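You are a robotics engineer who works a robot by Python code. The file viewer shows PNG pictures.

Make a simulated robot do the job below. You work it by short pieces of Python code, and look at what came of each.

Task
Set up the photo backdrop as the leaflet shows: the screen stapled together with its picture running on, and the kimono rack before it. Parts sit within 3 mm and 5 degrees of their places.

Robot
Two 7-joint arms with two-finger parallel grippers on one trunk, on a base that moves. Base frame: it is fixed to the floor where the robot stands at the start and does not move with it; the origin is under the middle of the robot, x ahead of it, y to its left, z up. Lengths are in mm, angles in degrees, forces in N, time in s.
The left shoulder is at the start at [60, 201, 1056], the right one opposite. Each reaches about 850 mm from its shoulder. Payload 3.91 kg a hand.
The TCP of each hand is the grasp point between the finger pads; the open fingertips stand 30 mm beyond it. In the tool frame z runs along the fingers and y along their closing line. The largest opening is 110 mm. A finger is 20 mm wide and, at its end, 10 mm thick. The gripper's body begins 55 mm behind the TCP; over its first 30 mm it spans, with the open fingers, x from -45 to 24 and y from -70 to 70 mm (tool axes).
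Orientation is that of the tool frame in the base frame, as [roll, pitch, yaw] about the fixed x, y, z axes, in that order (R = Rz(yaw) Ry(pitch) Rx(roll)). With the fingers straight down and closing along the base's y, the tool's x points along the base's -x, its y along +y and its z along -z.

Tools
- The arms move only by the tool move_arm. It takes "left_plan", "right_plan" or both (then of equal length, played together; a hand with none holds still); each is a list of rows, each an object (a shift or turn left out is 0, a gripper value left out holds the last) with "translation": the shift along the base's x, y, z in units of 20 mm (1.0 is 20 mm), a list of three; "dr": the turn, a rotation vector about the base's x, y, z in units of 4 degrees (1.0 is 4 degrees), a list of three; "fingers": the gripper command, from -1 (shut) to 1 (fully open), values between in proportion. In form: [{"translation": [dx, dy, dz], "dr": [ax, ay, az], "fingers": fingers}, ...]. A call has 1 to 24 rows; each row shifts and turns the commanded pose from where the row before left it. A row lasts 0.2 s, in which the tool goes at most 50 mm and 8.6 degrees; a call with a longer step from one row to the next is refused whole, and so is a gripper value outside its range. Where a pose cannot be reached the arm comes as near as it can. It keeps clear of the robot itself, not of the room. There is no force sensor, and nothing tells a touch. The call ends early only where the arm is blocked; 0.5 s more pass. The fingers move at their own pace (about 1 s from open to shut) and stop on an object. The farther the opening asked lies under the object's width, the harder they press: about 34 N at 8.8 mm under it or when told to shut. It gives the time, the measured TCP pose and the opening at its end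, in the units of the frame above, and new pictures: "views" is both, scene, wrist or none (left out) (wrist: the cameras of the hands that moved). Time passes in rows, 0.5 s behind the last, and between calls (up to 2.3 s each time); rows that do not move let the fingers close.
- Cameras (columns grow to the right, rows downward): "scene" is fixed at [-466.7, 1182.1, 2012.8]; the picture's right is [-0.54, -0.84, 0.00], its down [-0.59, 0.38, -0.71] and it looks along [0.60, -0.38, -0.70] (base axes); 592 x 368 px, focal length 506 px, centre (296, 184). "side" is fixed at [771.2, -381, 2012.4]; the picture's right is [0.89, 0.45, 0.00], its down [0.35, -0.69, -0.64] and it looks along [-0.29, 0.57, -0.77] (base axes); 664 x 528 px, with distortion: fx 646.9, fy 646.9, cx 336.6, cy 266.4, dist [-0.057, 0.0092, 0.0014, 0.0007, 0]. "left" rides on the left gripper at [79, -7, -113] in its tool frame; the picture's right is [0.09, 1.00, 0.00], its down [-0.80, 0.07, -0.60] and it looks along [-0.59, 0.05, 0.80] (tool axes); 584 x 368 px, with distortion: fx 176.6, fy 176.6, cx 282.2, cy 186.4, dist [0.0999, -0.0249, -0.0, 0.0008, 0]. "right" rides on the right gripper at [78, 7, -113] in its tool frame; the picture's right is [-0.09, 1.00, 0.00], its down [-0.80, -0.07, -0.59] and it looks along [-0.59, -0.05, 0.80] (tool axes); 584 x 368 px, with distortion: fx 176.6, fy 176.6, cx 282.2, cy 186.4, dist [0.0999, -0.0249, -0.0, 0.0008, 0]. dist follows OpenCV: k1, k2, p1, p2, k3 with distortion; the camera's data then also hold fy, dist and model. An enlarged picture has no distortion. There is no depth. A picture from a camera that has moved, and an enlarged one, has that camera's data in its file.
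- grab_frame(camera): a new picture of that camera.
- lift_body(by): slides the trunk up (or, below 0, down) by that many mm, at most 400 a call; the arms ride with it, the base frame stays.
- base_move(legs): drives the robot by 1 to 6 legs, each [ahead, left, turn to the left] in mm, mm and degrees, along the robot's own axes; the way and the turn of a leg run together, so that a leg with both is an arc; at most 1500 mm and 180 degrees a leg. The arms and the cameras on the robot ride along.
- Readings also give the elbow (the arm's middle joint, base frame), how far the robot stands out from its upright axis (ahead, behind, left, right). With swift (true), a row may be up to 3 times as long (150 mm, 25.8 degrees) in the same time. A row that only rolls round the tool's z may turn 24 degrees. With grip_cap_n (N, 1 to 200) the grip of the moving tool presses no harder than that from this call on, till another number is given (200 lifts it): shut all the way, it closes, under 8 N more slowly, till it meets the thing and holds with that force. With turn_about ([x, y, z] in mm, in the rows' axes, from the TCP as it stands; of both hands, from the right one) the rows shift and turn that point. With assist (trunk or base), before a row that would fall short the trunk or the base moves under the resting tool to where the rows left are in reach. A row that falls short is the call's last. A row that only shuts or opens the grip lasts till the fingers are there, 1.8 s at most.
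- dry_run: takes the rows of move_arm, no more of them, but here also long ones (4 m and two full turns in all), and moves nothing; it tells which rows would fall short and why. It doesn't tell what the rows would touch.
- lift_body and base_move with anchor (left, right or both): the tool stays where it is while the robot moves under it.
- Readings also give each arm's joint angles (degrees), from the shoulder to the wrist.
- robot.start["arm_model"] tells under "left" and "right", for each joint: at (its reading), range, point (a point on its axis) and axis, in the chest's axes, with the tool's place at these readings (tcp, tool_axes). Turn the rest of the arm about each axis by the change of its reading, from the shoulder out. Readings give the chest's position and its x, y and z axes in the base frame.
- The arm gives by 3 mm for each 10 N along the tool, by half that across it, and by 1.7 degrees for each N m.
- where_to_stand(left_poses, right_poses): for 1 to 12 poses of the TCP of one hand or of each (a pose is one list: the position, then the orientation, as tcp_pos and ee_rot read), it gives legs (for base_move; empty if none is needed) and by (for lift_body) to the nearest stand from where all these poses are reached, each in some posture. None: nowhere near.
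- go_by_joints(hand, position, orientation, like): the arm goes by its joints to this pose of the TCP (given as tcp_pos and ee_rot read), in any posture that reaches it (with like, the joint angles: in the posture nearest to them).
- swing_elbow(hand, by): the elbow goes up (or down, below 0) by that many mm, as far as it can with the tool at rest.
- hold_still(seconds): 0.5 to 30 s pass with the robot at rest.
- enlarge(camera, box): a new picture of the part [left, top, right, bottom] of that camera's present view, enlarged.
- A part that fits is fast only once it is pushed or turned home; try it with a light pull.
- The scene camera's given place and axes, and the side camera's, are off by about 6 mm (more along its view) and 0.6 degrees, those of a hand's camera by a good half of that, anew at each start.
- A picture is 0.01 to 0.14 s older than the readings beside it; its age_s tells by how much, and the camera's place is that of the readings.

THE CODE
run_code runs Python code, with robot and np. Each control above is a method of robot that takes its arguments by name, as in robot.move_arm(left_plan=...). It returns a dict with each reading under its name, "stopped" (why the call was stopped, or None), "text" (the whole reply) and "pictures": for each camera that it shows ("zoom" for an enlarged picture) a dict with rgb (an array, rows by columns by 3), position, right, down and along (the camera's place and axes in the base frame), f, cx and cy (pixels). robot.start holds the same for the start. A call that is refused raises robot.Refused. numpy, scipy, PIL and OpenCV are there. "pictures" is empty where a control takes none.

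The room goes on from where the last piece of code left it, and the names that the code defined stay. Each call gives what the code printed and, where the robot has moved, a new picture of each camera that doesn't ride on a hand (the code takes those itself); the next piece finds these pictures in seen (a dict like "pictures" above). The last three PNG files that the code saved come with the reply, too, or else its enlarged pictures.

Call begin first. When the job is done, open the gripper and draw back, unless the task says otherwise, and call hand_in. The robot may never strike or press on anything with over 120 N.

Request:
begin()

```text
The code runs in /workdir/runs/start0.
time: 0.0
left_tcp_pos: [380.9, 437.0, 1133.0]
left_ee_rot: [-180.0, -0.1, -180.0]
left_finger_gap: 109.9
left_joint angles: [19.4, 5.1, -2.0, 83.2, -18.5, 84.5, -20.7]
left_elbow: [89.4, 325.5, 1369.9]
right_tcp_pos: [307.7, 15.8, 1150.6]
right_ee_rot: [179.9, -0.1, 180.0]
right_finger_gap: 109.9
right_joint angles: [-42.0, 18.1, 11.5, 93.7, -15.4, 85.2, 57.0]
right_elbow: [138.8, -246.5, 1384.6]
trunk travel left (down, up): [-500.0, 90.0]
robot x, y, heading: [0.7, 2.3, -0.0]
stands out: [428.0, 287.0, 507.0, 313.0]
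chest position: [1.0, 1.3, 1055.9]
chest axes: [[1.0, 0.0, -0.0012], [0.0, 1.0, -0.0009], [0.0012, 0.0009, 1.0]]
at 0 s; pictures: scene, side
```

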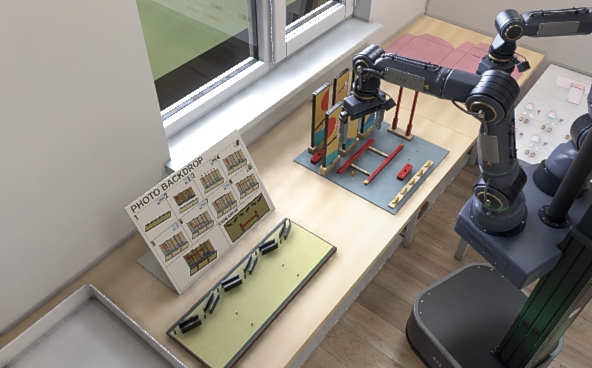

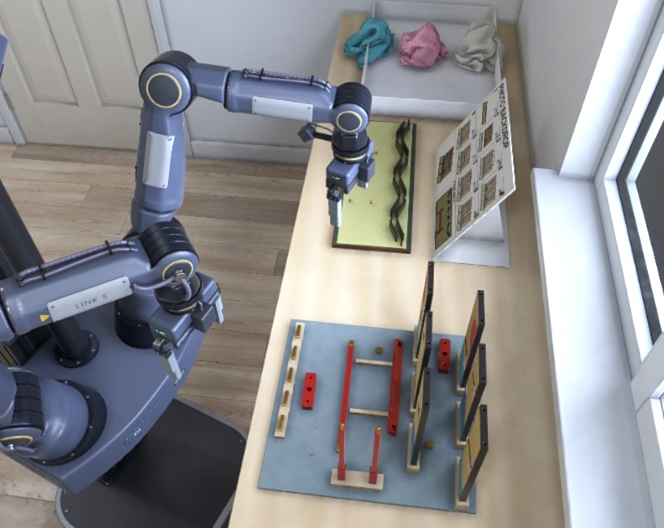

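```python
from PIL import Image
import cv2
print(robot.start.keys())
print(robot.start['arm_model'])
def save(p,name):
    Image.fromarray(np.asarray(p['rgb']).astype(np.uint8)).save(name)
r=robot.enlarge(camera='scene',box=[115,120,285,300]); save(r['pictures']['zoom'],'a.png'); print({k:v for k,v in r['pictures']['zoom'].items() if k!='rgb'}, r['pictures']['zoom']['rgb'].shape)
r=robot.enlarge(camera='side',box=[250,250,510,520]); save(r['pictures']['zoom'],'b.png')
r=robot.enlarge(camera='scene',box=[285,50,455,220]); save(r['pictures']['zoom'],'c.png')
```

```text
dict_keys(['stopped', 'text', 'time', 'left_tcp_pos', 'left_ee_rot', 'left_finger_gap', 'left_joint angles', 'left_elbow', 'right_tcp_pos', 'right_ee_rot', 'right_finger_gap', 'right_joint angles', 'right_elbow', 'trunk travel left (down, up)', 'robot x, y, heading', 'stands out', 'chest position', 'chest axes', 'pictures', 'arm_model'])
{'left': {'at': [19.36, 5.06, -1.97, 83.18, -18.54, 84.51, -20.71], 'range': [[-129.0, 129.0], [-84.0, 118.0], [-147.0, 147.0], [2.0, 152.0], [-164.0, 164.0], [-115.0, 115.0], [-172.0, 172.0]], 'point': [[58.9, 145.4, -150.8], [58.7, 200.5, 0.5], [67.0, 237.8, 94.4], [86.4, 324.9, 313.5], [179.4, 360.1, 304.1], [377.0, 434.7, 284.1], [377.1, 434.8, 214.1]], 'axis': [[-0.0011, 0.3421, 0.9397], [-0.3311, 0.8866, -0.3231], [-0.082, -0.3682, -0.9261], [-0.3632, 0.8764, -0.3163], [-0.9313, -0.352, 0.0941], [-0.3535, 0.9354, 0.0003], [-0.0014, -0.0009, 1.0]], 'slides': [False, False, False, False, False, False, False], 'tcp': [377.3, 434.9, 79.1], 'tool_axes': [[-1.0, 0.0001, -0.0014], [0.0001, 1.0, 0.0009], [0.0014, 0.0009, -1.0]]}, 'right': {'at': [-41.97, 18.1, 11.53, 93.75, -15.37, 85.16, 57.02], 'range': [[-129.0, 129.0], [-84.0, 118.0], [-147.0, 147.0], [2.0, 152.0], [-164.0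, 164.0], [-115.0, 115.0], [-172.0, 172.0]], 'point': [[58.9, -147.0, -151.0], [58.7, -202.3, 0.1], [82.0, -215.7, 97.9], [136.4, -246.8, 326.1], [190.5, -163.4, 317.8], [305.6, 14.0, 300.2], [305.7, 14.1, 230.2]], 'axis': [[0.0011, 0.3437, -0.9391], [-0.6691, 0.6981, 0.2547], [0.2298, -0.1316, 0.9643], [-0.7969, 0.5434, 0.264], [0.5425, 0.8359, -0.083], [-0.8389, 0.5444, -0.0001], [0.0009, 0.0011, -1.0]], 'slides': [False, False, False, False, False, False, False], 'tcp': [305.8, 14.2, 95.2], 'tool_axes': [[-1.0, 0.0, -0.0009], [0.0, 1.0, 0.0011], [0.0009, 0.0011, -1.0]]}}
{'position': array([-466.7, 1182.1, 2012.8]), 'right': array([-0.5355, -0.8445,  0.    ]), 'down': array([-0.593 ,  0.3761, -0.712 ]), 'along': array([ 0.6013, -0.3813, -0.7022]), 'f': 1033.5, 'cx': 492.3, 'cy': 130.8, 'age_s': 0.048} (368, 592, 3)
at 0 s; pictures: a.png, b.png, c.png
```

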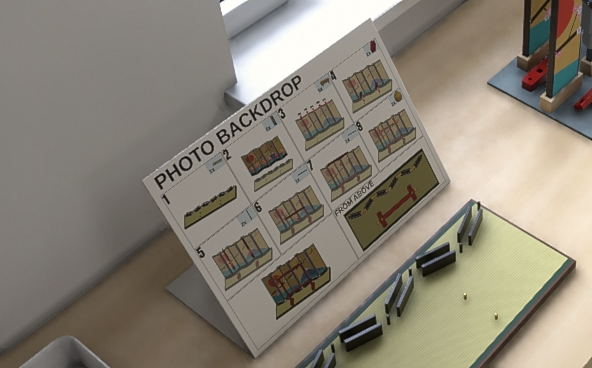

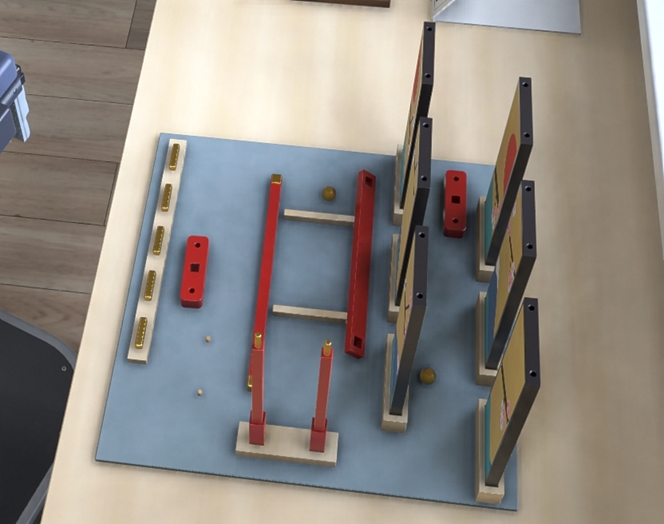

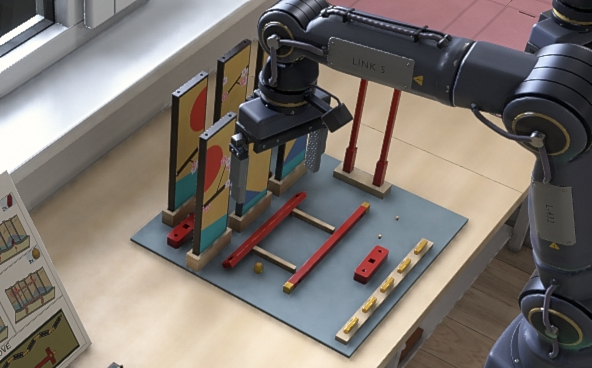

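```python
r=robot.grab_frame(camera='left'); save(r['pictures']['left'],'a.png'); print({k:v for k,v in r['pictures']['left'].items() if k!='rgb'})
r=robot.grab_frame(camera='right'); save(r['pictures']['right'],'b.png'); print({k:v for k,v in r['pictures']['right'].items() if k!='rgb'})
r=robot.enlarge(camera='scene',box=[160,150,262,215]); save(r['pictures']['zoom'],'c.png')
print(r['text'])
```

```text
{'position': array([ 302.1,  430.9, 1245.4]), 'right': array([-0.0879,  0.9961, -0.0015]), 'down': array([0.8026, 0.0717, 0.5922]), 'along': array([ 0.59  ,  0.0508, -0.8058]), 'f': 176.6, 'cx': 282.2, 'cy': 186.4, 'fy': 176.6, 'dist': array([ 0.0999, -0.0249, -0.    ,  0.0008,  0.    ]), 'model': 'radial', 'age_s': 0.031}
{'position': array([ 230.7,   23.3, 1263.5]), 'right': array([ 8.680e-02,  9.962e-01, -3.000e-04]), 'down': array([ 0.8027, -0.0698,  0.5922]), 'along': array([ 0.5899, -0.0516, -0.8058]), 'f': 176.6, 'cx': 282.2, 'cy': 186.4, 'fy': 176.6, 'dist': array([ 0.0999, -0.0249, -0.    ,  0.0008,  0.    ]), 'model': 'radial', 'age_s': 0.024}
5.66 times; it has an f, cx and cy of its own
at 0 s; pictures: a.png, b.png, c.png
```

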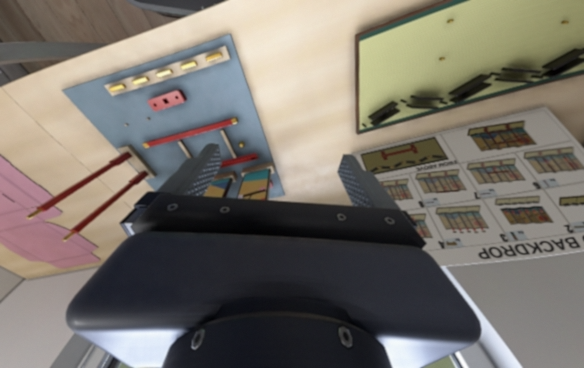

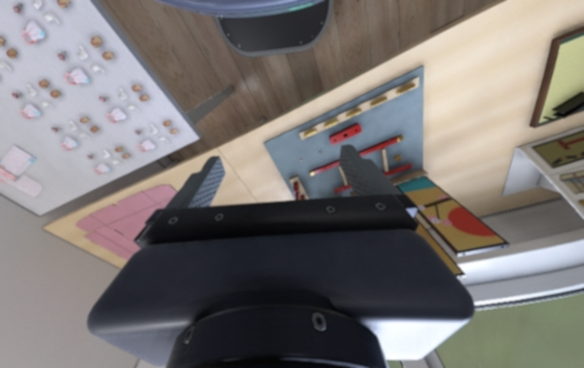

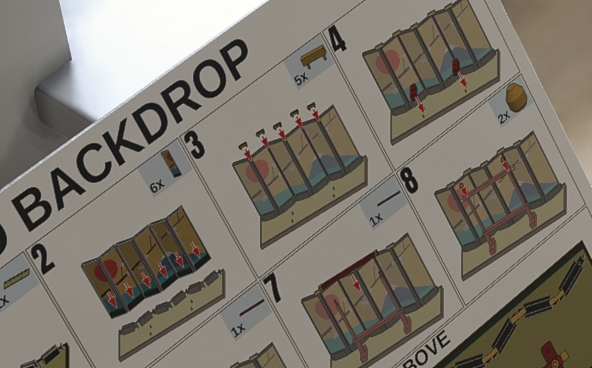

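```python
def cam(p):
    return {k:(np.array(v) if k in('position','right','down','along','dist') else v) for k,v in p.items()}
def ray(p,u,v):
    fy=p.get('fy',p['f'])
    x=(u-p['cx'])/p['f']; y=(v-p['cy'])/fy
    if p.get('dist') is not None:
        K=np.array([[p['f'],0,p['cx']],[0,fy,p['cy']],[0,0,1.]])
        x,y=cv2.undistortPointsIter(np.array([[[u,v]]],float),K,np.array(p['dist'],float),None,None,(3,100,1e-9))[0,0]
    d=x*np.array(p['right'])+y*np.array(p['down'])+np.array(p['along'])
    return np.array(p['position'],float),d/np.linalg.norm(d)
def proj(p,X):
    X=np.asarray(X,float)-np.array(p['position'])
    z=X@np.array(p['along']); x=X@np.array(p['right'])/z; y=X@np.array(p['down'])/z
    if p.get('dist') is not None:
        k1,k2,p1,p2,k3=p['dist']; r2=x*x+y*y; s=1+k1*r2+k2*r2**2+k3*r2**3
        x,y=x*s+2*p1*x*y+p2*(r2+2*x*x), y*s+p1*(r2+2*y*y)+2*p2*x*y
    return np.stack([p['cx']+p['f']*x,p['cy']+p.get('fy',p['f'])*y],-1)
def onz(p,u,v,z):
    o,d=ray(p,u,v); return o+d*(z-o[2])/d[2]
def tri(obs):
    A=np.zeros((3,3));b=np.zeros(3);rs=[]
    for p,u,v in obs:
        o,d=ray(p,u,v);M=np.eye(3)-np.outer(d,d);A+=M;b+=M@o;rs.append((o,M))
    X=np.linalg.solve(A,b)
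    return X,[round(float(np.linalg.norm(M@(X-o))),2) for o,M in rs]
def zoom(c,box):
    return robot.enlarge(camera=c,box=[int(round(b)) for b in box])['pictures']['zoom']
np.set_printoptions(precision=2,suppress=True,linewidth=150)
S0=robot.start['pictures']['scene']; D0=robot.start['pictures']['side']
# leaflet corners in scene px
z0=zoom('scene',[115,120,285,300])
cs=[(143,180),(372,18),(450,183),(256,358)]
def z2s(z,p,u,v):
    o,d=ray(z,u,v); return proj(p,o+d*1000)
cS=np.array([z2s(z0,S0,*c) for c in cs]); print(cS)
W,H=1600,1130
Hm=cv2.getPerspectiveTransform(np.float32([[0,0],[W,0],[W,H],[0,H]]),np.float32(cS))
gx,gy=np.meshgrid(np.arange(W),np.arange(H))
uv=cv2.perspectiveTransform(np.stack([gx,gy],-1).astype(np.float32),Hm)
out=np.zeros((H,W,3),np.uint8)
for y0 in (125,180,235):
  for x0 in (118,180):
    z=zoom('scene',[x0,y0,x0+98,y0+61])
    mu=(uv[...,0]-S0['cx'])/S0['f']*z['f']+z['cx']; mv=(uv[...,1]-S0['cy'])/S0['f']*z['f']+z['cy']
    h,w=z['rgb'].shape[:2]
    m=(mu>2)&(mu<w-3)&(mv>2)&(mv<h-3)
    im=cv2.remap(np.asarray(z['rgb'],np.uint8),mu.astype(np.float32),mv.astype(np.float32),cv2.INTER_CUBIC)
    out[m]=im[m]
out=np.clip(out*1.5,0,255).astype(np.uint8)
Image.fromarray(out).save('a.png')
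```

```text
[[125.17 208.07]
 [237.17 128.83]
 [275.32 209.53]
 [180.43 295.13]]
at 0 s; pictures: a.png
```

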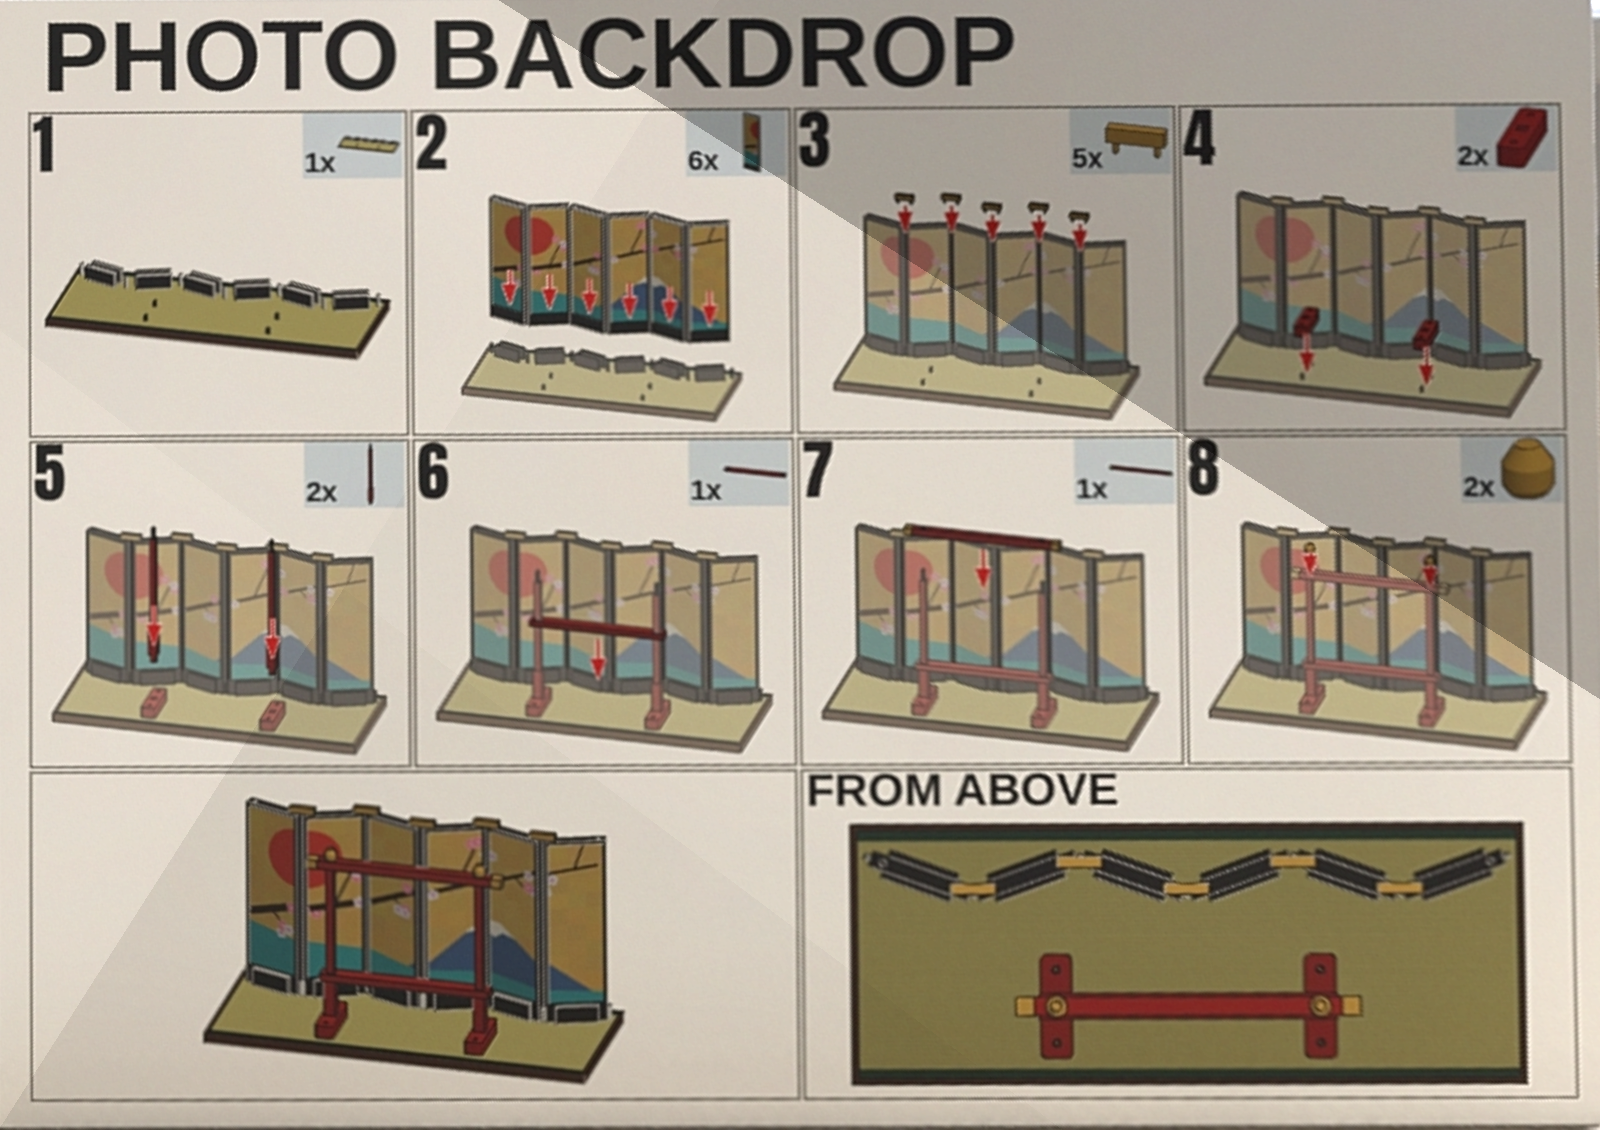

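```python
Image.fromarray(out).save('leaflet.png')
zs1=zoom('side',[310,110,450,260]); save(zs1,'a.png')
zs2=zoom('scene',[160,210,345,368]); save(zs2,'b.png')
zs3=zoom('scene',[290,70,400,180]); save(zs3,'c.png')
for z in (zs1,zs2,zs3): print(z['rgb'].shape,z['f'],z['cx'],z['cy'])
```

```text
(524, 664, 3) 2243.2 180.6 545.5
(368, 592, 3) 1177.5 397.3 -60.6
(368, 592, 3) 1691.2 132.1 381.4
at 0 s; pictures: a.png, b.png, c.png
```

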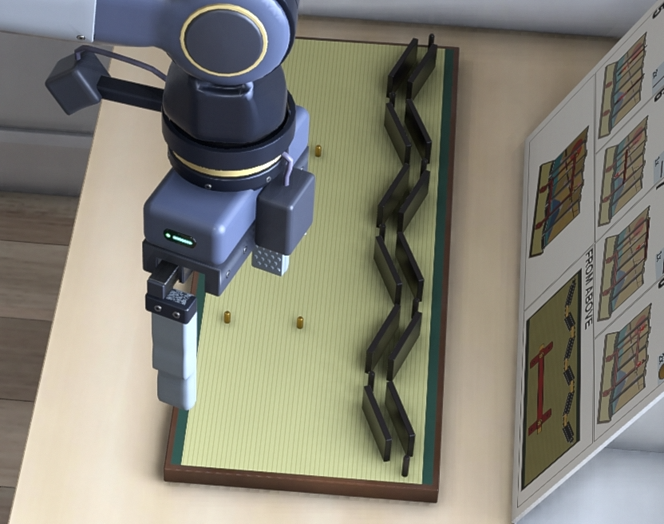

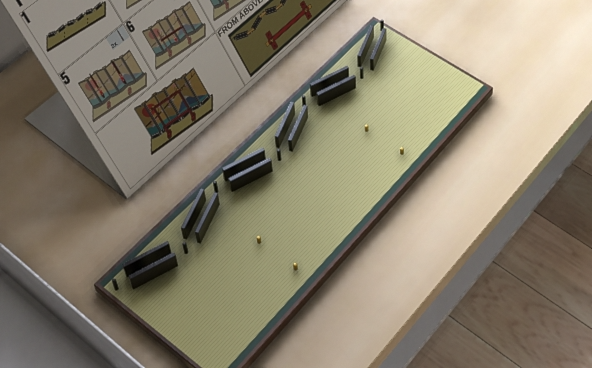

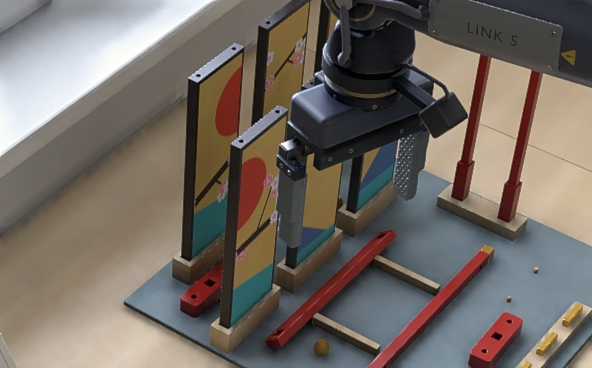

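```python
zs4=zoom('side',[250,250,510,520])
for n,a,b in [('pin1',(227,314),(402,149)),('pin2',(300,320),(366,126)),('pin3',(318,148),(259,237)),('cornerFR',(163,472),(492,88)),('cornerBR',(438,491),(375,17)),('cornerBL',(459,48),(94,286))]:
    print(n,*tri([(zs1,*a),(zs2,*b)]))
zs5=zoom('scene',[285,50,455,220])
for n,a,b in [('matFL',(161,133),(350,355)),('matFR',(96,460),(468,218)),('st1',(175,155),(348,326)),('st5',(142,331),(421,246)),('foot',(195,268),(372,262)),('knob',(329,192),(259,267)),('P1 holeL',(429,29),(203,139)),('P4 holeL',(526,85),(176,93)),('P4 holeR',(524,114),(203,74)),('p1',(208,339),(380,236)),('p2',(200,392),(397,217))]:
    print(n,*tri([(zs4,*a),(zs5,*b)]))
```

```text
pin1 [251.72 723.76 811.97] [3.74, 3.74]
pin2 [304.5  742.88 812.25] [3.17, 3.17]
pin3 [235.36 929.07 812.91] [2.69, 2.69]
cornerFR [276.24 568.87 800.32] [3.38, 3.38]
cornerBR [460.75 635.34 805.18] [4.86, 4.86]
cornerBL [ 285.13 1113.04  802.8 ] [2.53, 2.53]
matFL [292.55 328.55 795.8 ] [6.21, 6.21]
matFR [426.34 -44.13 795.25] [6.99, 6.99]
st1 [329.27 301.51 810.08] [4.35, 4.35]
st5 [403.71  88.85 813.69] [7.31, 7.31]
foot [418.36 179.62 812.2 ] [6.81, 6.81]
knob [508.75 335.74 808.26] [5.56, 5.56]
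P1 holeL [ 572.97  411.28 1051.57] [4.16, 4.16]
P4 holeL [ 683.82  383.53 1057.05] [3.47, 3.47]
P4 holeR [ 691.08  334.11 1072.26] [8.13, 8.13]
p1 [467.14 117.23 801.36] [6.63, 6.63]
p2 [487.35  61.71 802.43] [6.54, 6.54]
at 0 s; pictures: 018_zoom.png, 019_zoom.png
```

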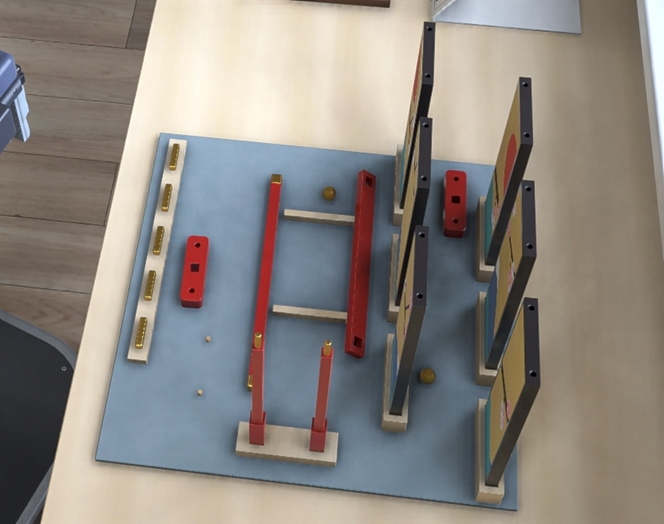

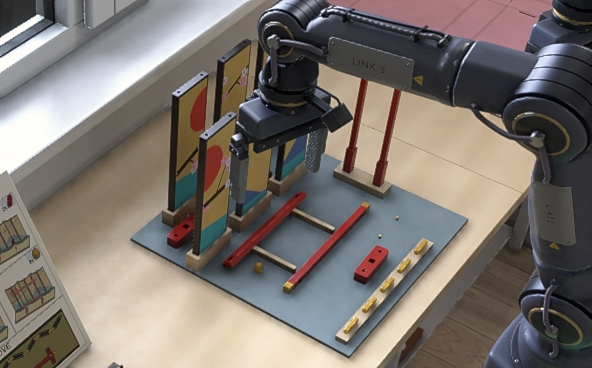

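```python
import time
from scipy.spatial.transform import Rotation as Rot
TA=20.0
def Rz(a): return Rot.from_euler('z',a,degrees=True).as_matrix()
RT=Rz(TA)
def T2B(p): return np.asarray(p,float)@RT.T
def B2T(p): return np.asarray(p,float)@RT
def e2R(e): return Rot.from_euler('xyz',e,degrees=True).as_matrix()
def R2e(R): return Rot.from_matrix(R).as_euler('xyz',degrees=True)
def rv(R): return np.degrees(Rot.from_matrix(R).as_rotvec())
def Rv(v): return Rot.from_rotvec(np.radians(np.asarray(v,float))).as_matrix()
ST={'r':robot.start}
def upd(r):
    if 'left_tcp_pos' in r: ST['r']=r
    if r.get('stopped'): print('STOPPED:',r['stopped'])
    return r
def pose(h):
    r=ST['r']; return np.array(r[h+'_tcp_pos'],float),e2R(r[h+'_ee_rot'])
r=upd(robot.move_arm(left_plan=[{'translation':[0,0,1]},{'translation':[0,0,1]}])); print(r['text'])
for i in range(3):
    r=upd(robot.move_arm(left_plan=[{'translation':[0,0,0]}])); print(r['left_tcp_pos'],r['left_ee_rot'],r['robot x, y, heading'],r['chest position'])
r=upd(robot.hold_still(seconds=1)); print(r['left_tcp_pos'],r['left_ee_rot'])
r=upd(robot.hold_still(seconds=1)); print(r['left_tcp_pos'],r['left_ee_rot'])
r=robot.grab_frame(camera='left'); print(r.keys(), r['text'])
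```

```text
time: 1.8
left_tcp_pos: [378.8, 435.3, 1174.3]
left_ee_rot: [-180.0, -0.1, -180.0]
left_finger_gap: 109.9
left_joint angles: [17.8, 4.6, -1.0, 76.6, -18.8, 92.0, -20.6]
left_elbow: [84.0, 326.0, 1371.9]
right_tcp_pos: [307.8, 16.0, 1150.4]
right_ee_rot: [-180.0, -0.1, 180.0]
right_finger_gap: 109.9
right_joint angles: [-42.0, 18.2, 11.5, 93.7, -15.4, 85.2, 57.0]
right_elbow: [137.5, -245.2, 1380.9]
left joints allow a turn about the tool's z of: [150.0, -190.0]
trunk travel left (down, up): [-500.0, 90.0]
robot x, y, heading: [0.7, 2.3, -0.0]
stands out: [427.0, 287.0, 505.0, 313.0]
chest position: [0.9, 1.3, 1055.9]
chest axes: [[1.0, 0.0, -0.0012], [0.0, 1.0, -0.0008], [0.0012, 0.0008, 1.0]]
[378.9, 435.6, 1174.1] [-180.0, -0.1, -180.0] [0.7, 2.3, -0.0] [1.0, 1.3, 1055.9]
[378.9, 435.6, 1174.1] [-180.0, -0.1, -180.0] [0.7, 2.3, -0.0] [1.0, 1.3, 1055.9]
[378.9, 435.6, 1174.1] [-180.0, -0.1, -180.0] [0.7, 2.3, -0.0] [1.0, 1.3, 1055.9]
[378.9, 435.6, 1174.1] [-180.0, -0.1, -180.0]
[378.9, 435.6, 1174.1] [-180.0, -0.1, -180.0]
dict_keys(['stopped', 'text', 'taken', 'pictures']) taken
at 5 s; pictures: scene, side
```

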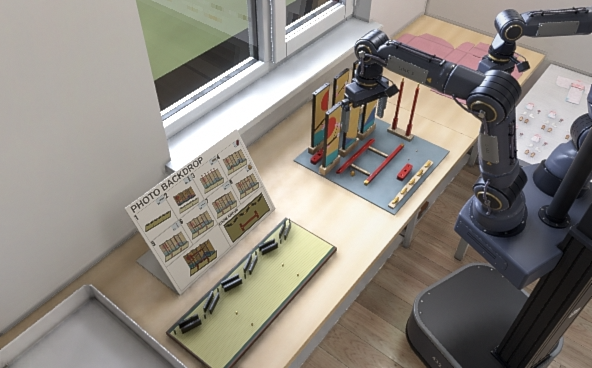

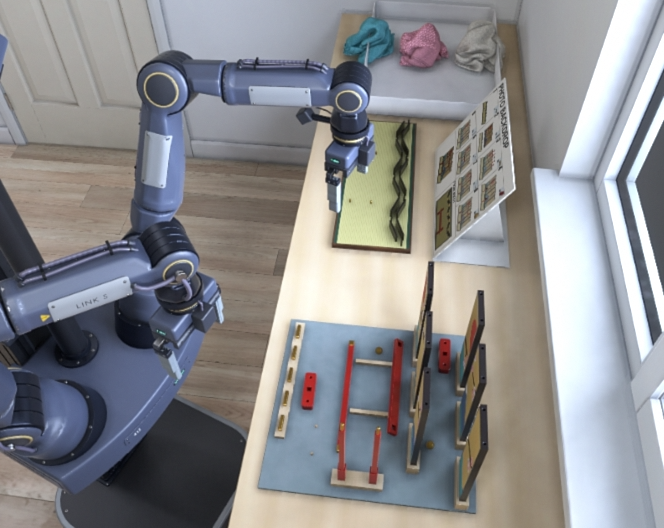

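```python
a=zoom('scene',[330,170,592,368]); save(a,'a.png')
b=zoom('side',[0,250,330,528]); save(b,'b.png')
def Rd(yaw): return Rz(yaw)@np.diag([-1.,1,-1])
def P6(p,R): return [float(x) for x in list(p)+list(R2e(R))]
print(robot.where_to_stand(left_poses=[P6(T2B([775,-60,1045]),Rd(110)),P6(T2B([775,170,1150]),Rd(110))])['text'])
print(robot.where_to_stand(left_poses=[P6(T2B([615,480,1045]),Rd(110)),P6(T2B([615,900,1150]),Rd(110))])['text'])
print(robot.where_to_stand(left_poses=[P6(T2B([615,480,1045]),Rd(110)),P6(T2B([615,900,1150]),Rd(110)),P6(T2B([775,-60,1045]),Rd(110))])['text'])
```

```text
legs: [[75.0, 150.0, 0.0], [0.0, 0.0, -60.0]]
by: 0.0
legs: [[0.0, 525.0, 0.0]]
by: 0.0
legs: None
by: None
at 5 s; pictures: scene, side, a.png, b.png
```

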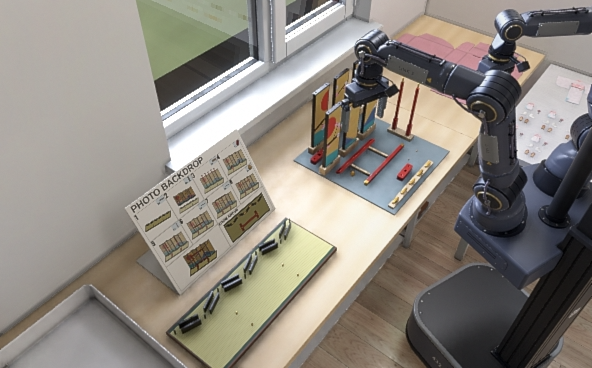

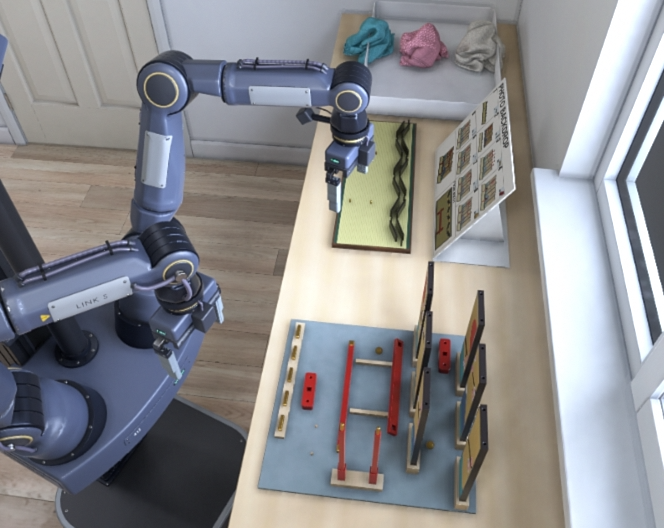

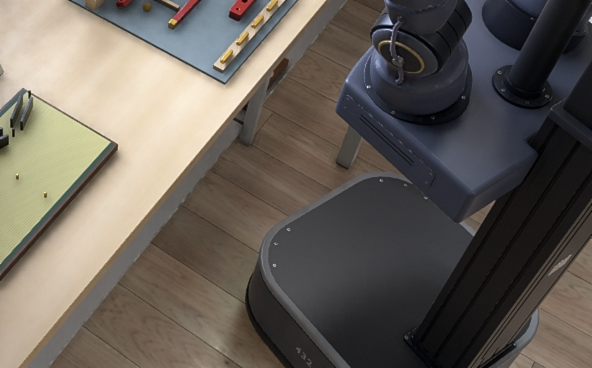

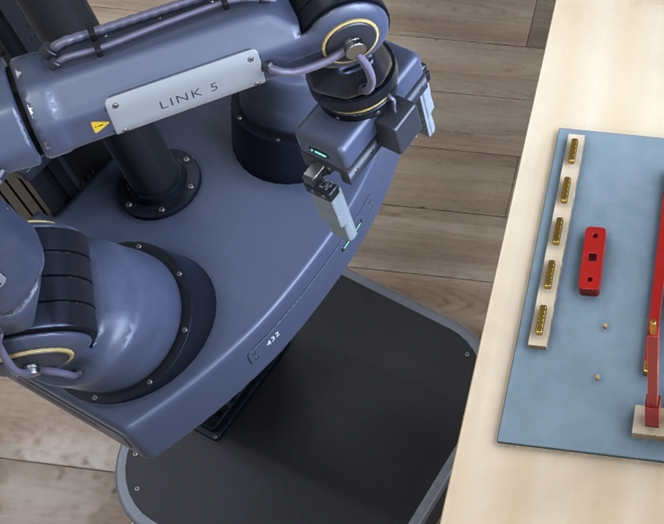

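```python
print('leg foot',B2T(onz(a,247,142,0)), 'other leg',B2T(onz(a,343,165,0)))
print('edge',B2T(onz(a,25,368,790)),B2T(onz(a,345,0,790)),B2T(onz(b,548,0,790)),B2T(onz(b,442,524,790)))
for z in (150,200,250,300):
    print(z,'base',onz(a,262,255,z),onz(a,375,175,z),onz(a,300,215,z),onz(b,465,330,z),onz(b,345,270,z),onz(b,450,480,z))
for z in (800,830,860):
    print(z,'plat',onz(a,345,80,z),onz(a,462,192,z),onz(b,142,440,z),onz(b,300,300,z),onz(b,418,60,z))
c=zoom('scene',[370,170,470,270]); save(c,'a.png')
```

```text
leg foot [ 497.72 -330.78    0.  ] other leg [ 258.38 -417.73    0.  ]
edge [338.26 824.59 790.  ] [ 307.93 -120.37  790.  ] [341.58 422.59 790.  ] [ 352.21 -270.84  790.  ]
150 base [238.09 145.2  150.  ] [ 258.72 -237.2   150.  ] [271.27  -2.51 150.  ] [104.28 279.09 150.  ] [-142.38  280.82  150.  ] [216.79  56.44 150.  ]
200 base [219.18 173.04 200.  ] [ 239.25 -199.1   200.  ] [251.46  29.29 200.  ] [122.18 261.37 200.  ] [-117.86  263.05  200.  ] [231.67  44.7  200.  ]
250 base [200.26 200.87 250.  ] [ 219.77 -161.01  250.  ] [231.65  61.09 250.  ] [140.09 243.65 250.  ] [-93.33 245.28 250.  ] [246.56  32.95 250.  ]
300 base [181.34 228.7  300.  ] [ 200.3  -122.91  300.  ] [211.84  92.88 300.  ] [157.99 225.92 300.  ] [-68.8  227.52 300.  ] [261.44  21.21 300.  ]
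800 plat [177.1  150.48 800.  ] [-90.1  167.86 800.  ] [ 105.   -204.01  800.  ] [153.69  -3.22 800.  ] [ 81.81 341.22 800.  ]
830 plat [161.17 175.99 830.  ] [-99.41 192.94 830.  ] [ 121.49 -208.39  830.  ] [168.97 -12.57 830.  ] [ 98.87 323.35 830.  ]
860 plat [145.25 201.51 860.  ] [-108.73  218.03  860.  ] [ 137.97 -212.77  860.  ] [184.25 -21.91 860.  ] [115.93 305.48 860.  ]
at 5 s; pictures: a.png
```

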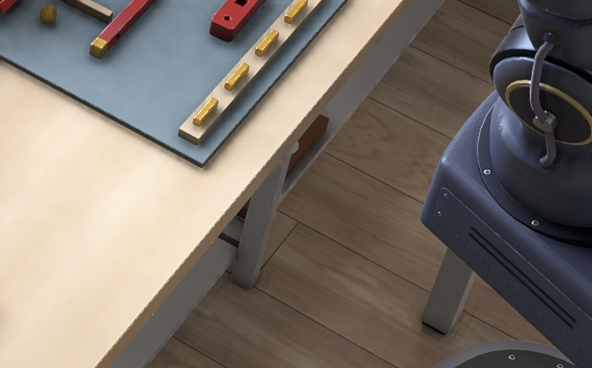

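```python
def base():
    x,y,h=ST['r']['robot x, y, heading']; return B2T([x,y,0])[:2],h
def drive(u,v,hd=TA,**k):
    x,y,h=ST['r']['robot x, y, heading']
    d=Rz(h).T@(T2B([u,v,0])-np.array([x,y,0]))
    legs=[[float(d[0]),float(d[1]),0.0]]
    if abs(hd-h)>0.6: legs.append([0,0,float(hd-h)])
    r=upd(robot.base_move(legs=legs,**k)); print('base',base()); return r
r=upd(robot.lift_body(by=80)); print(r['trunk travel left (down, up)'],r['chest position'])
r=drive(0,230)
r=drive(90,230)
print(r['text'])
print('wall',B2T(onz(D0,250,163,0)),B2T(onz(D0,60,148,0)))
```

```text
[-580.0, 10.0] [2.2, 0.3, 1135.5]
base (array([ -2.17, 229.69]), 20.2)
base (array([ 87.45, 230.92]), 20.4)
time: 10.6
left_tcp_pos: [210.6, 786.0, 1254.8]
left_ee_rot: [-179.8, -0.1, -159.7]
left_finger_gap: 109.9
left_joint angles: [18.0, 4.5, -0.9, 76.6, -18.8, 92.1, -20.7]
left_elbow: [-24.3, 582.5, 1446.2]
right_tcp_pos: [290.9, 369.2, 1229.9]
right_ee_rot: [-180.0, -0.1, -159.7]
right_finger_gap: 109.9
right_joint angles: [-42.2, 18.1, 11.2, 93.6, -15.3, 85.3, 56.9]
right_elbow: [221.1, 63.7, 1459.8]
trunk travel left (down, up): [-579.0, 11.0]
robot x, y, heading: [3.2, 246.9, 20.4]
stands out: [427.0, 287.0, 506.0, 313.0]
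chest position: [8.4, 246.8, 1135.6]
chest axes: [[0.9381, 0.3464, -0.001], [-0.3464, 0.9381, -0.0008], [0.0006, 0.0011, 1.0]]
wall [ -73.85 1608.76    0.  ] [-1014.99  1616.94     0.  ]
at 11 s; pictures: scene, side
```

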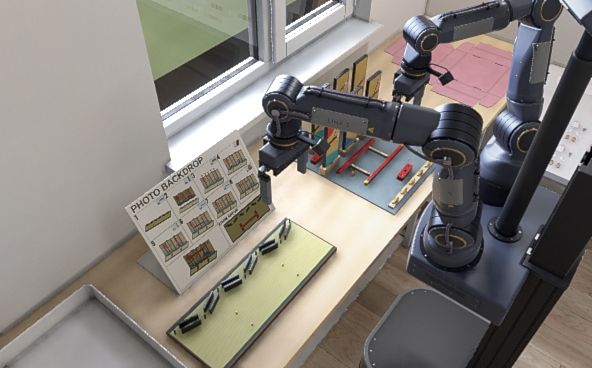

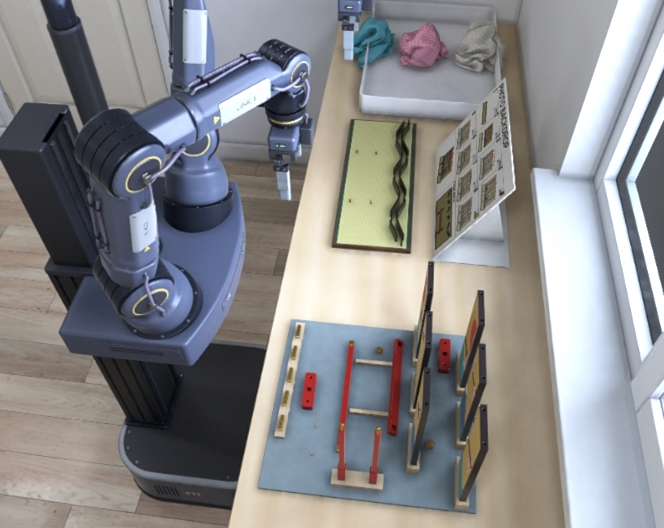

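```python
def pose(h):
    r=ST['r']; return B2T(r[h+'_tcp_pos']),RT.T@e2R(r[h+'_ee_rot'])
def P6(p,R): return [float(x) for x in list(T2B(p))+list(R2e(RT@R))]
def toT(p):
    q=dict(p)
    for k in('position','right','down','along'): q[k]=B2T(p[k])
    q['rgb']=np.asarray(p['rgb'],np.uint8)
    return q
def tag(q,c):
    q['cam']=c
    if c in('left','right'):
        q['tcp'],q['R']=pose(c); q['joints']=np.array(ST['r'][c+'_joint angles'])
    q['base']=np.array(ST['r']['robot x, y, heading'])
    return q
def grab(c): return tag(toT(robot.grab_frame(camera=c)['pictures'][c]),c)
def zoom(c,box): return tag(toT(robot.enlarge(camera=c,box=[int(round(b)) for b in box])['pictures']['zoom']),c)
def rows(dp,dR,step=40,astep=7,fingers=None,nmin=1):
    w=rv(dR); n=max(nmin,int(np.ceil(np.linalg.norm(dp)/step-1e-9)),int(np.ceil(np.linalg.norm(w)/astep-1e-9)))
    row={'translation':[float(x) for x in T2B(dp)/n/20],'dr':[float(x) for x in T2B(w)/n/4]}
    if fingers is not None: row['fingers']=float(fingers)
    return [dict(row) for i in range(n)]
def play(h,rs,**k):
    for i in range(0,len(rs),24):
        r=upd(robot.move_arm(**{h+'_plan':rs[i:i+24]},**k))
        if r.get('stopped'): break
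    return r
def rel(h,dp,w=(0,0,0),step=40,astep=7,fingers=None,**k):
    return play(h,rows(np.asarray(dp,float),Rv(w),step,astep,fingers),**k)
def err(h,p,R):
    p0,R0=pose(h); return p0-np.asarray(p,float),rv(R0@R.T)
def mv(h,p,R=None,step=40,astep=7,fingers=None,quiet=False,**k):
    p0,R0=pose(h)
    if R is None: R=R0
    r=play(h,rows(np.asarray(p,float)-p0,R@R0.T,step,astep,fingers),**k)
    e=err(h,p,R)
    if not quiet or np.linalg.norm(e[0])>4: print(h,'at',pose(h)[0],'err',*e)
    return r
def dry(h,p,R=None):
    p0,R0=pose(h)
    if R is None: R=R0
    return robot.dry_run(**{h+'_plan':rows(np.asarray(p,float)-p0,R@R0.T,60,12)[:24]})['text']
def up(p,name,rot=True,s=2):
    im=Image.fromarray(p['rgb'])
    im=im.resize((im.width*s,im.height*s),Image.BICUBIC)
    im.save(name)
def Rp(yaw,tilt): # tilt>0: fingers swing forward (away from the camera side)
    return Rz(yaw)@Rv([0,-tilt,0])@np.diag([-1.,1,-1])
print(pose('left'),pose('right'))
print(dry('right',[450,20,1180],Rp(0,0)))
mv('right',[450,20,1180],Rp(0,0))
g=grab('right'); up(g,'a.png')
print(ST['r']['text'])
```

```text
(array([ 466.73,  666.57, 1254.8 ]), array([[-1.  , -0.01, -0.  ],
       [-0.01,  1.  , -0.  ],
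       [ 0.  , -0.  , -1.  ]])) (array([ 399.63,  247.44, 1229.9 ]), array([[-1.  , -0.01, -0.  ],
       [-0.01,  1.  , -0.  ],
       [ 0.  , -0.  , -1.  ]]))
every row is in reach
right at [ 447.99   18.92 1181.5 ] err [-2.01 -1.08  1.5 ] [-0.   0.2  0.3]
time: 12.9
left_tcp_pos: [211.8, 786.1, 1253.8]
left_ee_rot: [-179.8, -0.1, -159.7]
left_finger_gap: 109.9
left_joint angles: [18.0, 4.6, -0.9, 76.6, -18.8, 92.1, -20.7]
left_elbow: [-24.7, 582.1, 1448.2]
right_tcp_pos: [414.5, 171.0, 1181.5]
right_ee_rot: [-180.0, -0.2, -159.7]
right_finger_gap: 109.9
right_joint angles: [-18.4, 1.6, -4.1, 106.8, -19.8, 77.6, 19.7]
right_elbow: [178.3, -25.5, 1456.2]
right joints allow a turn about the tool's z of: [150.0, -190.0]
trunk travel left (down, up): [-579.0, 11.0]
robot x, y, heading: [3.1, 246.9, 20.4]
stands out: [427.0, 287.0, 505.0, 383.0]
chest position: [8.6, 246.3, 1135.6]
chest axes: [[0.9381, 0.3464, -0.0011], [-0.3464, 0.9381, -0.0004], [0.0009, 0.0008, 1.0]]
at 13 s; pictures: scene, side, a.png
```

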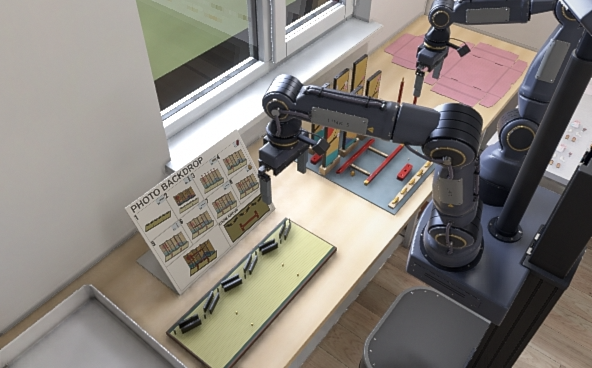

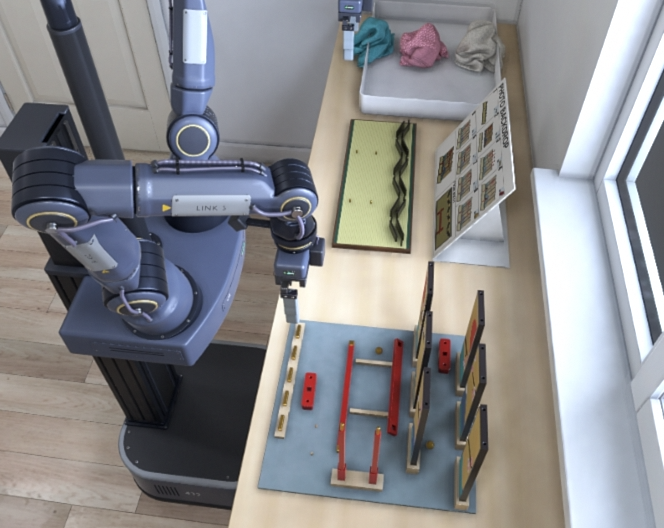

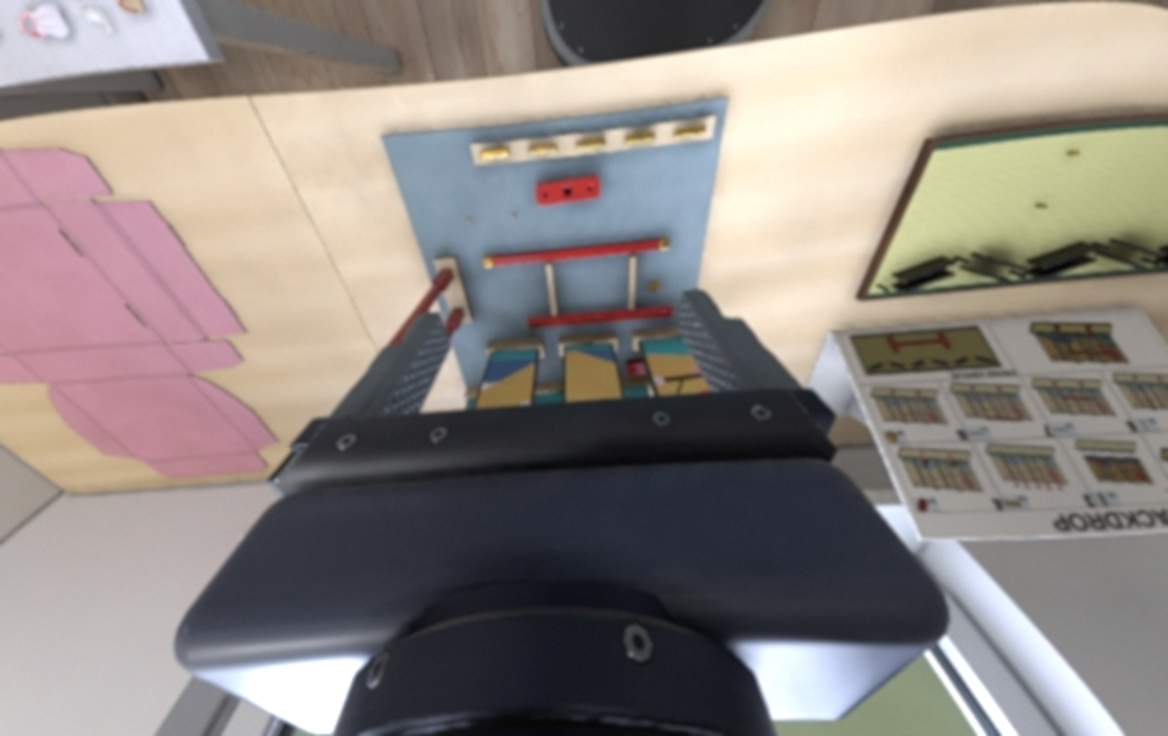

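```python
LAST={}
def zat(c,X,mag=6,g=None):
    if g is None: g=grab(c)
    uv=proj(g,X); H,W=g['rgb'].shape[:2]
    w=W/mag/2; h=H/mag/2
    u=min(max(uv[0],w),W-w); v=min(max(uv[1],h),H-h)
    return zoom(c,[u-w,v-h,u+w,v+h])
def sheet(ims,name,cols=2,s=1):
    ims=[i['rgb'] if isinstance(i,dict) else i for i in ims]
    h=max(i.shape[0] for i in ims); w=max(i.shape[1] for i in ims)
    n=len(ims); o=np.zeros((((n+cols-1)//cols)*h,cols*w,3),np.uint8)
    for k,i in enumerate(ims): o[(k//cols)*h:(k//cols)*h+i.shape[0],(k%cols)*w:(k%cols)*w+i.shape[1]]=i
    im=Image.fromarray(o)
    if s!=1: im=im.resize((int(im.width*s),int(im.height*s)),Image.BICUBIC)
    im.save(name)
mv('right',[500,60,1020],Rp(0,0))
g=grab('right'); up(g,'a.png')
pts=[[412,150,810],[454,25,812],[545,130,812],[593,142,805],[545,-70,812],[640,140,812]]
zs=[zat('right',X,5,g) for X in pts]
sheet(zs,'b.png')
for z in zs: print({k:z[k] for k in('f','cx','cy','along')},z['rgb'].shape)
```

```text
right at [ 501.5   60.1 1019.8] err [ 1.5  0.1 -0.2] [-0.3 -0.2 -0.2]
{'f': 937.0, 'cx': -23.2, 'cy': 926.8, 'along': array([ 0.6 , -0.06, -0.8 ])} (372, 584, 3)
{'f': 906.7, 'cx': 418.9, 'cy': 717.9, 'along': array([ 0.6 , -0.06, -0.8 ])} (372, 584, 3)
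{'f': 904.7, 'cx': 87.7, 'cy': 460.3, 'along': array([ 0.6 , -0.06, -0.8 ])} (372, 584, 3)
{'f': 906.1, 'cx': 67.7, 'cy': 352.2, 'along': array([ 0.6 , -0.06, -0.8 ])} (372, 584, 3)
{'f': 904.9, 'cx': 621.1, 'cy': 413.6, 'along': array([ 0.6 , -0.06, -0.8 ])} (372, 584, 3)
{'f': 894.4, 'cx': 80.3, 'cy': 243.0, 'along': array([ 0.6 , -0.06, -0.8 ])} (372, 584, 3)
at 15 s; pictures: scene, side, a.png, b.png
```

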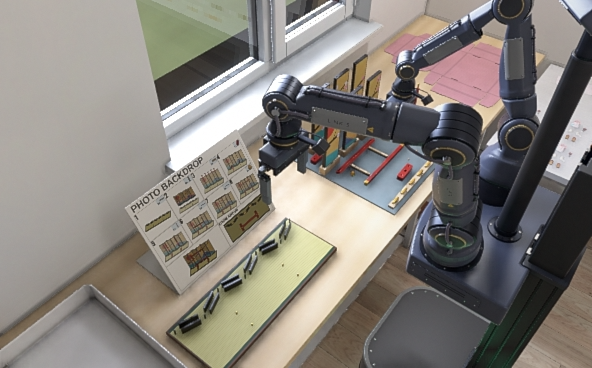

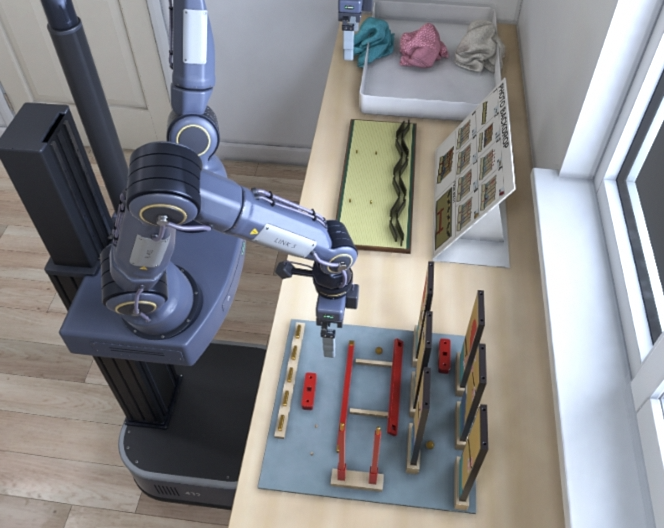

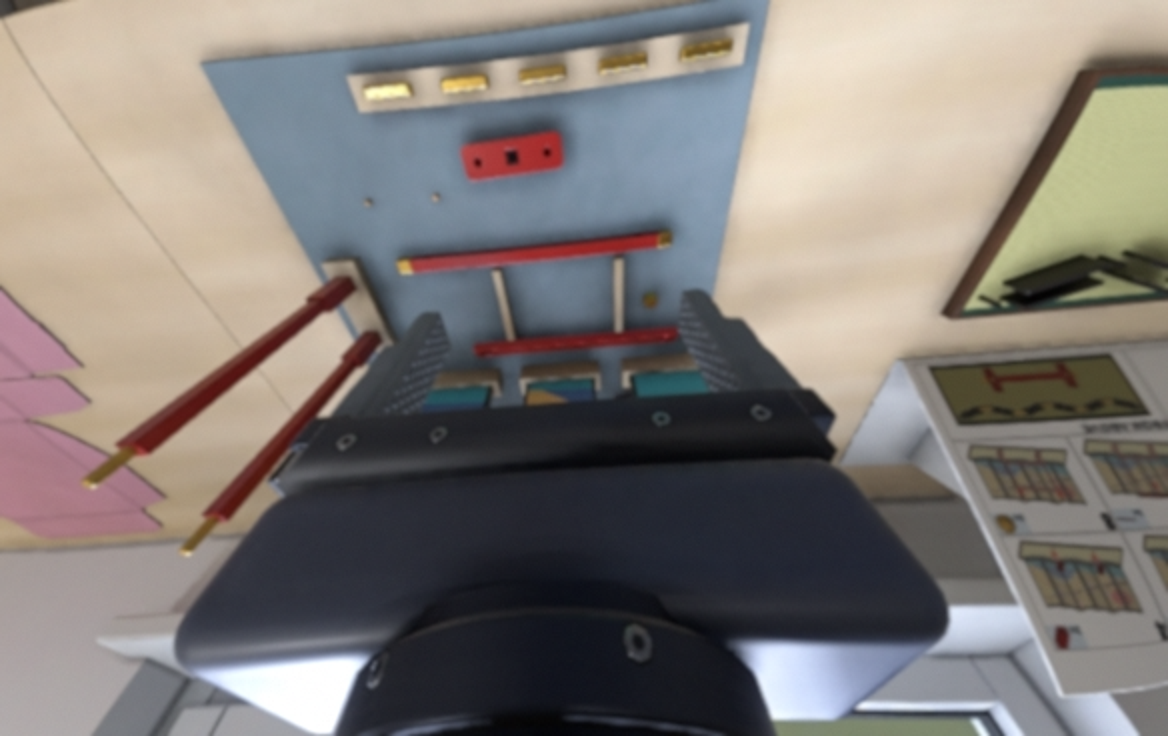

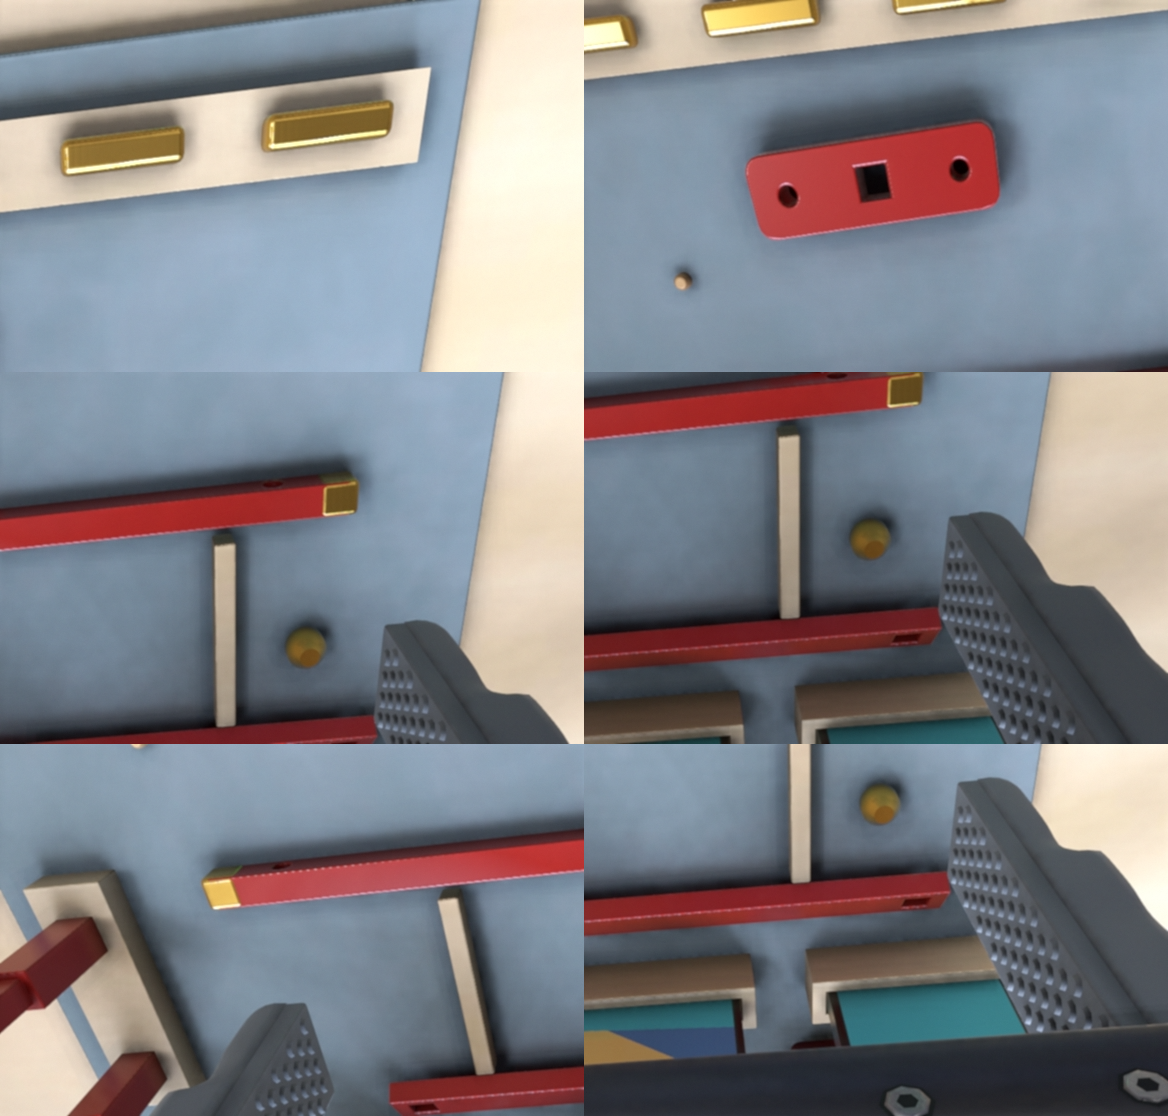

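```python
def camR(p): return np.stack([p['right'],p['down'],p['along']],1)
def he(p): return p['R'].T@(p['position']-p['tcp']), rv(p['R'].T@camR(p))
print(he(g))
mv('right',[480,60,1120],Rp(0,35))
g=grab('right'); print(he(g)); 
z=zat('right',[700,20,900],2.2,g); Image.fromarray(z['rgb'][::-1,::-1]).resize((1168,736),Image.BICUBIC).save('a.png')
mv('right',[500,110,1180],Rp(0,35))
g=grab('right'); print(he(g)); 
z=zat('right',[730,20,950],2.2,g); Image.fromarray(z['rgb'][::-1,::-1]).resize((1168,736),Image.BICUBIC).save('b.png')
print(he(grab('left')))
```

```text
(array([  76.96,    6.85, -112.61]), array([-27.65, -30.13,  91.48]))
right at [ 480.41   59.48 1119.  ] err [ 0.41 -0.52 -1.  ] [ 0.57 -0.1   0.  ]
(array([  77.98,    6.13, -113.29]), array([-27.68, -30.28,  91.4 ]))
right at [ 500.77  109.85 1179.3 ] err [ 0.77 -0.15 -0.7 ] [-0.25 -0.   -0.07]
(array([  77.82,    5.68, -113.61]), array([-27.58, -30.15,  91.53]))
(array([  79.33,   -8.23, -112.93]), array([-29.56, -26.84,  81.93]))
at 18 s; pictures: scene, side, a.png, b.png
```

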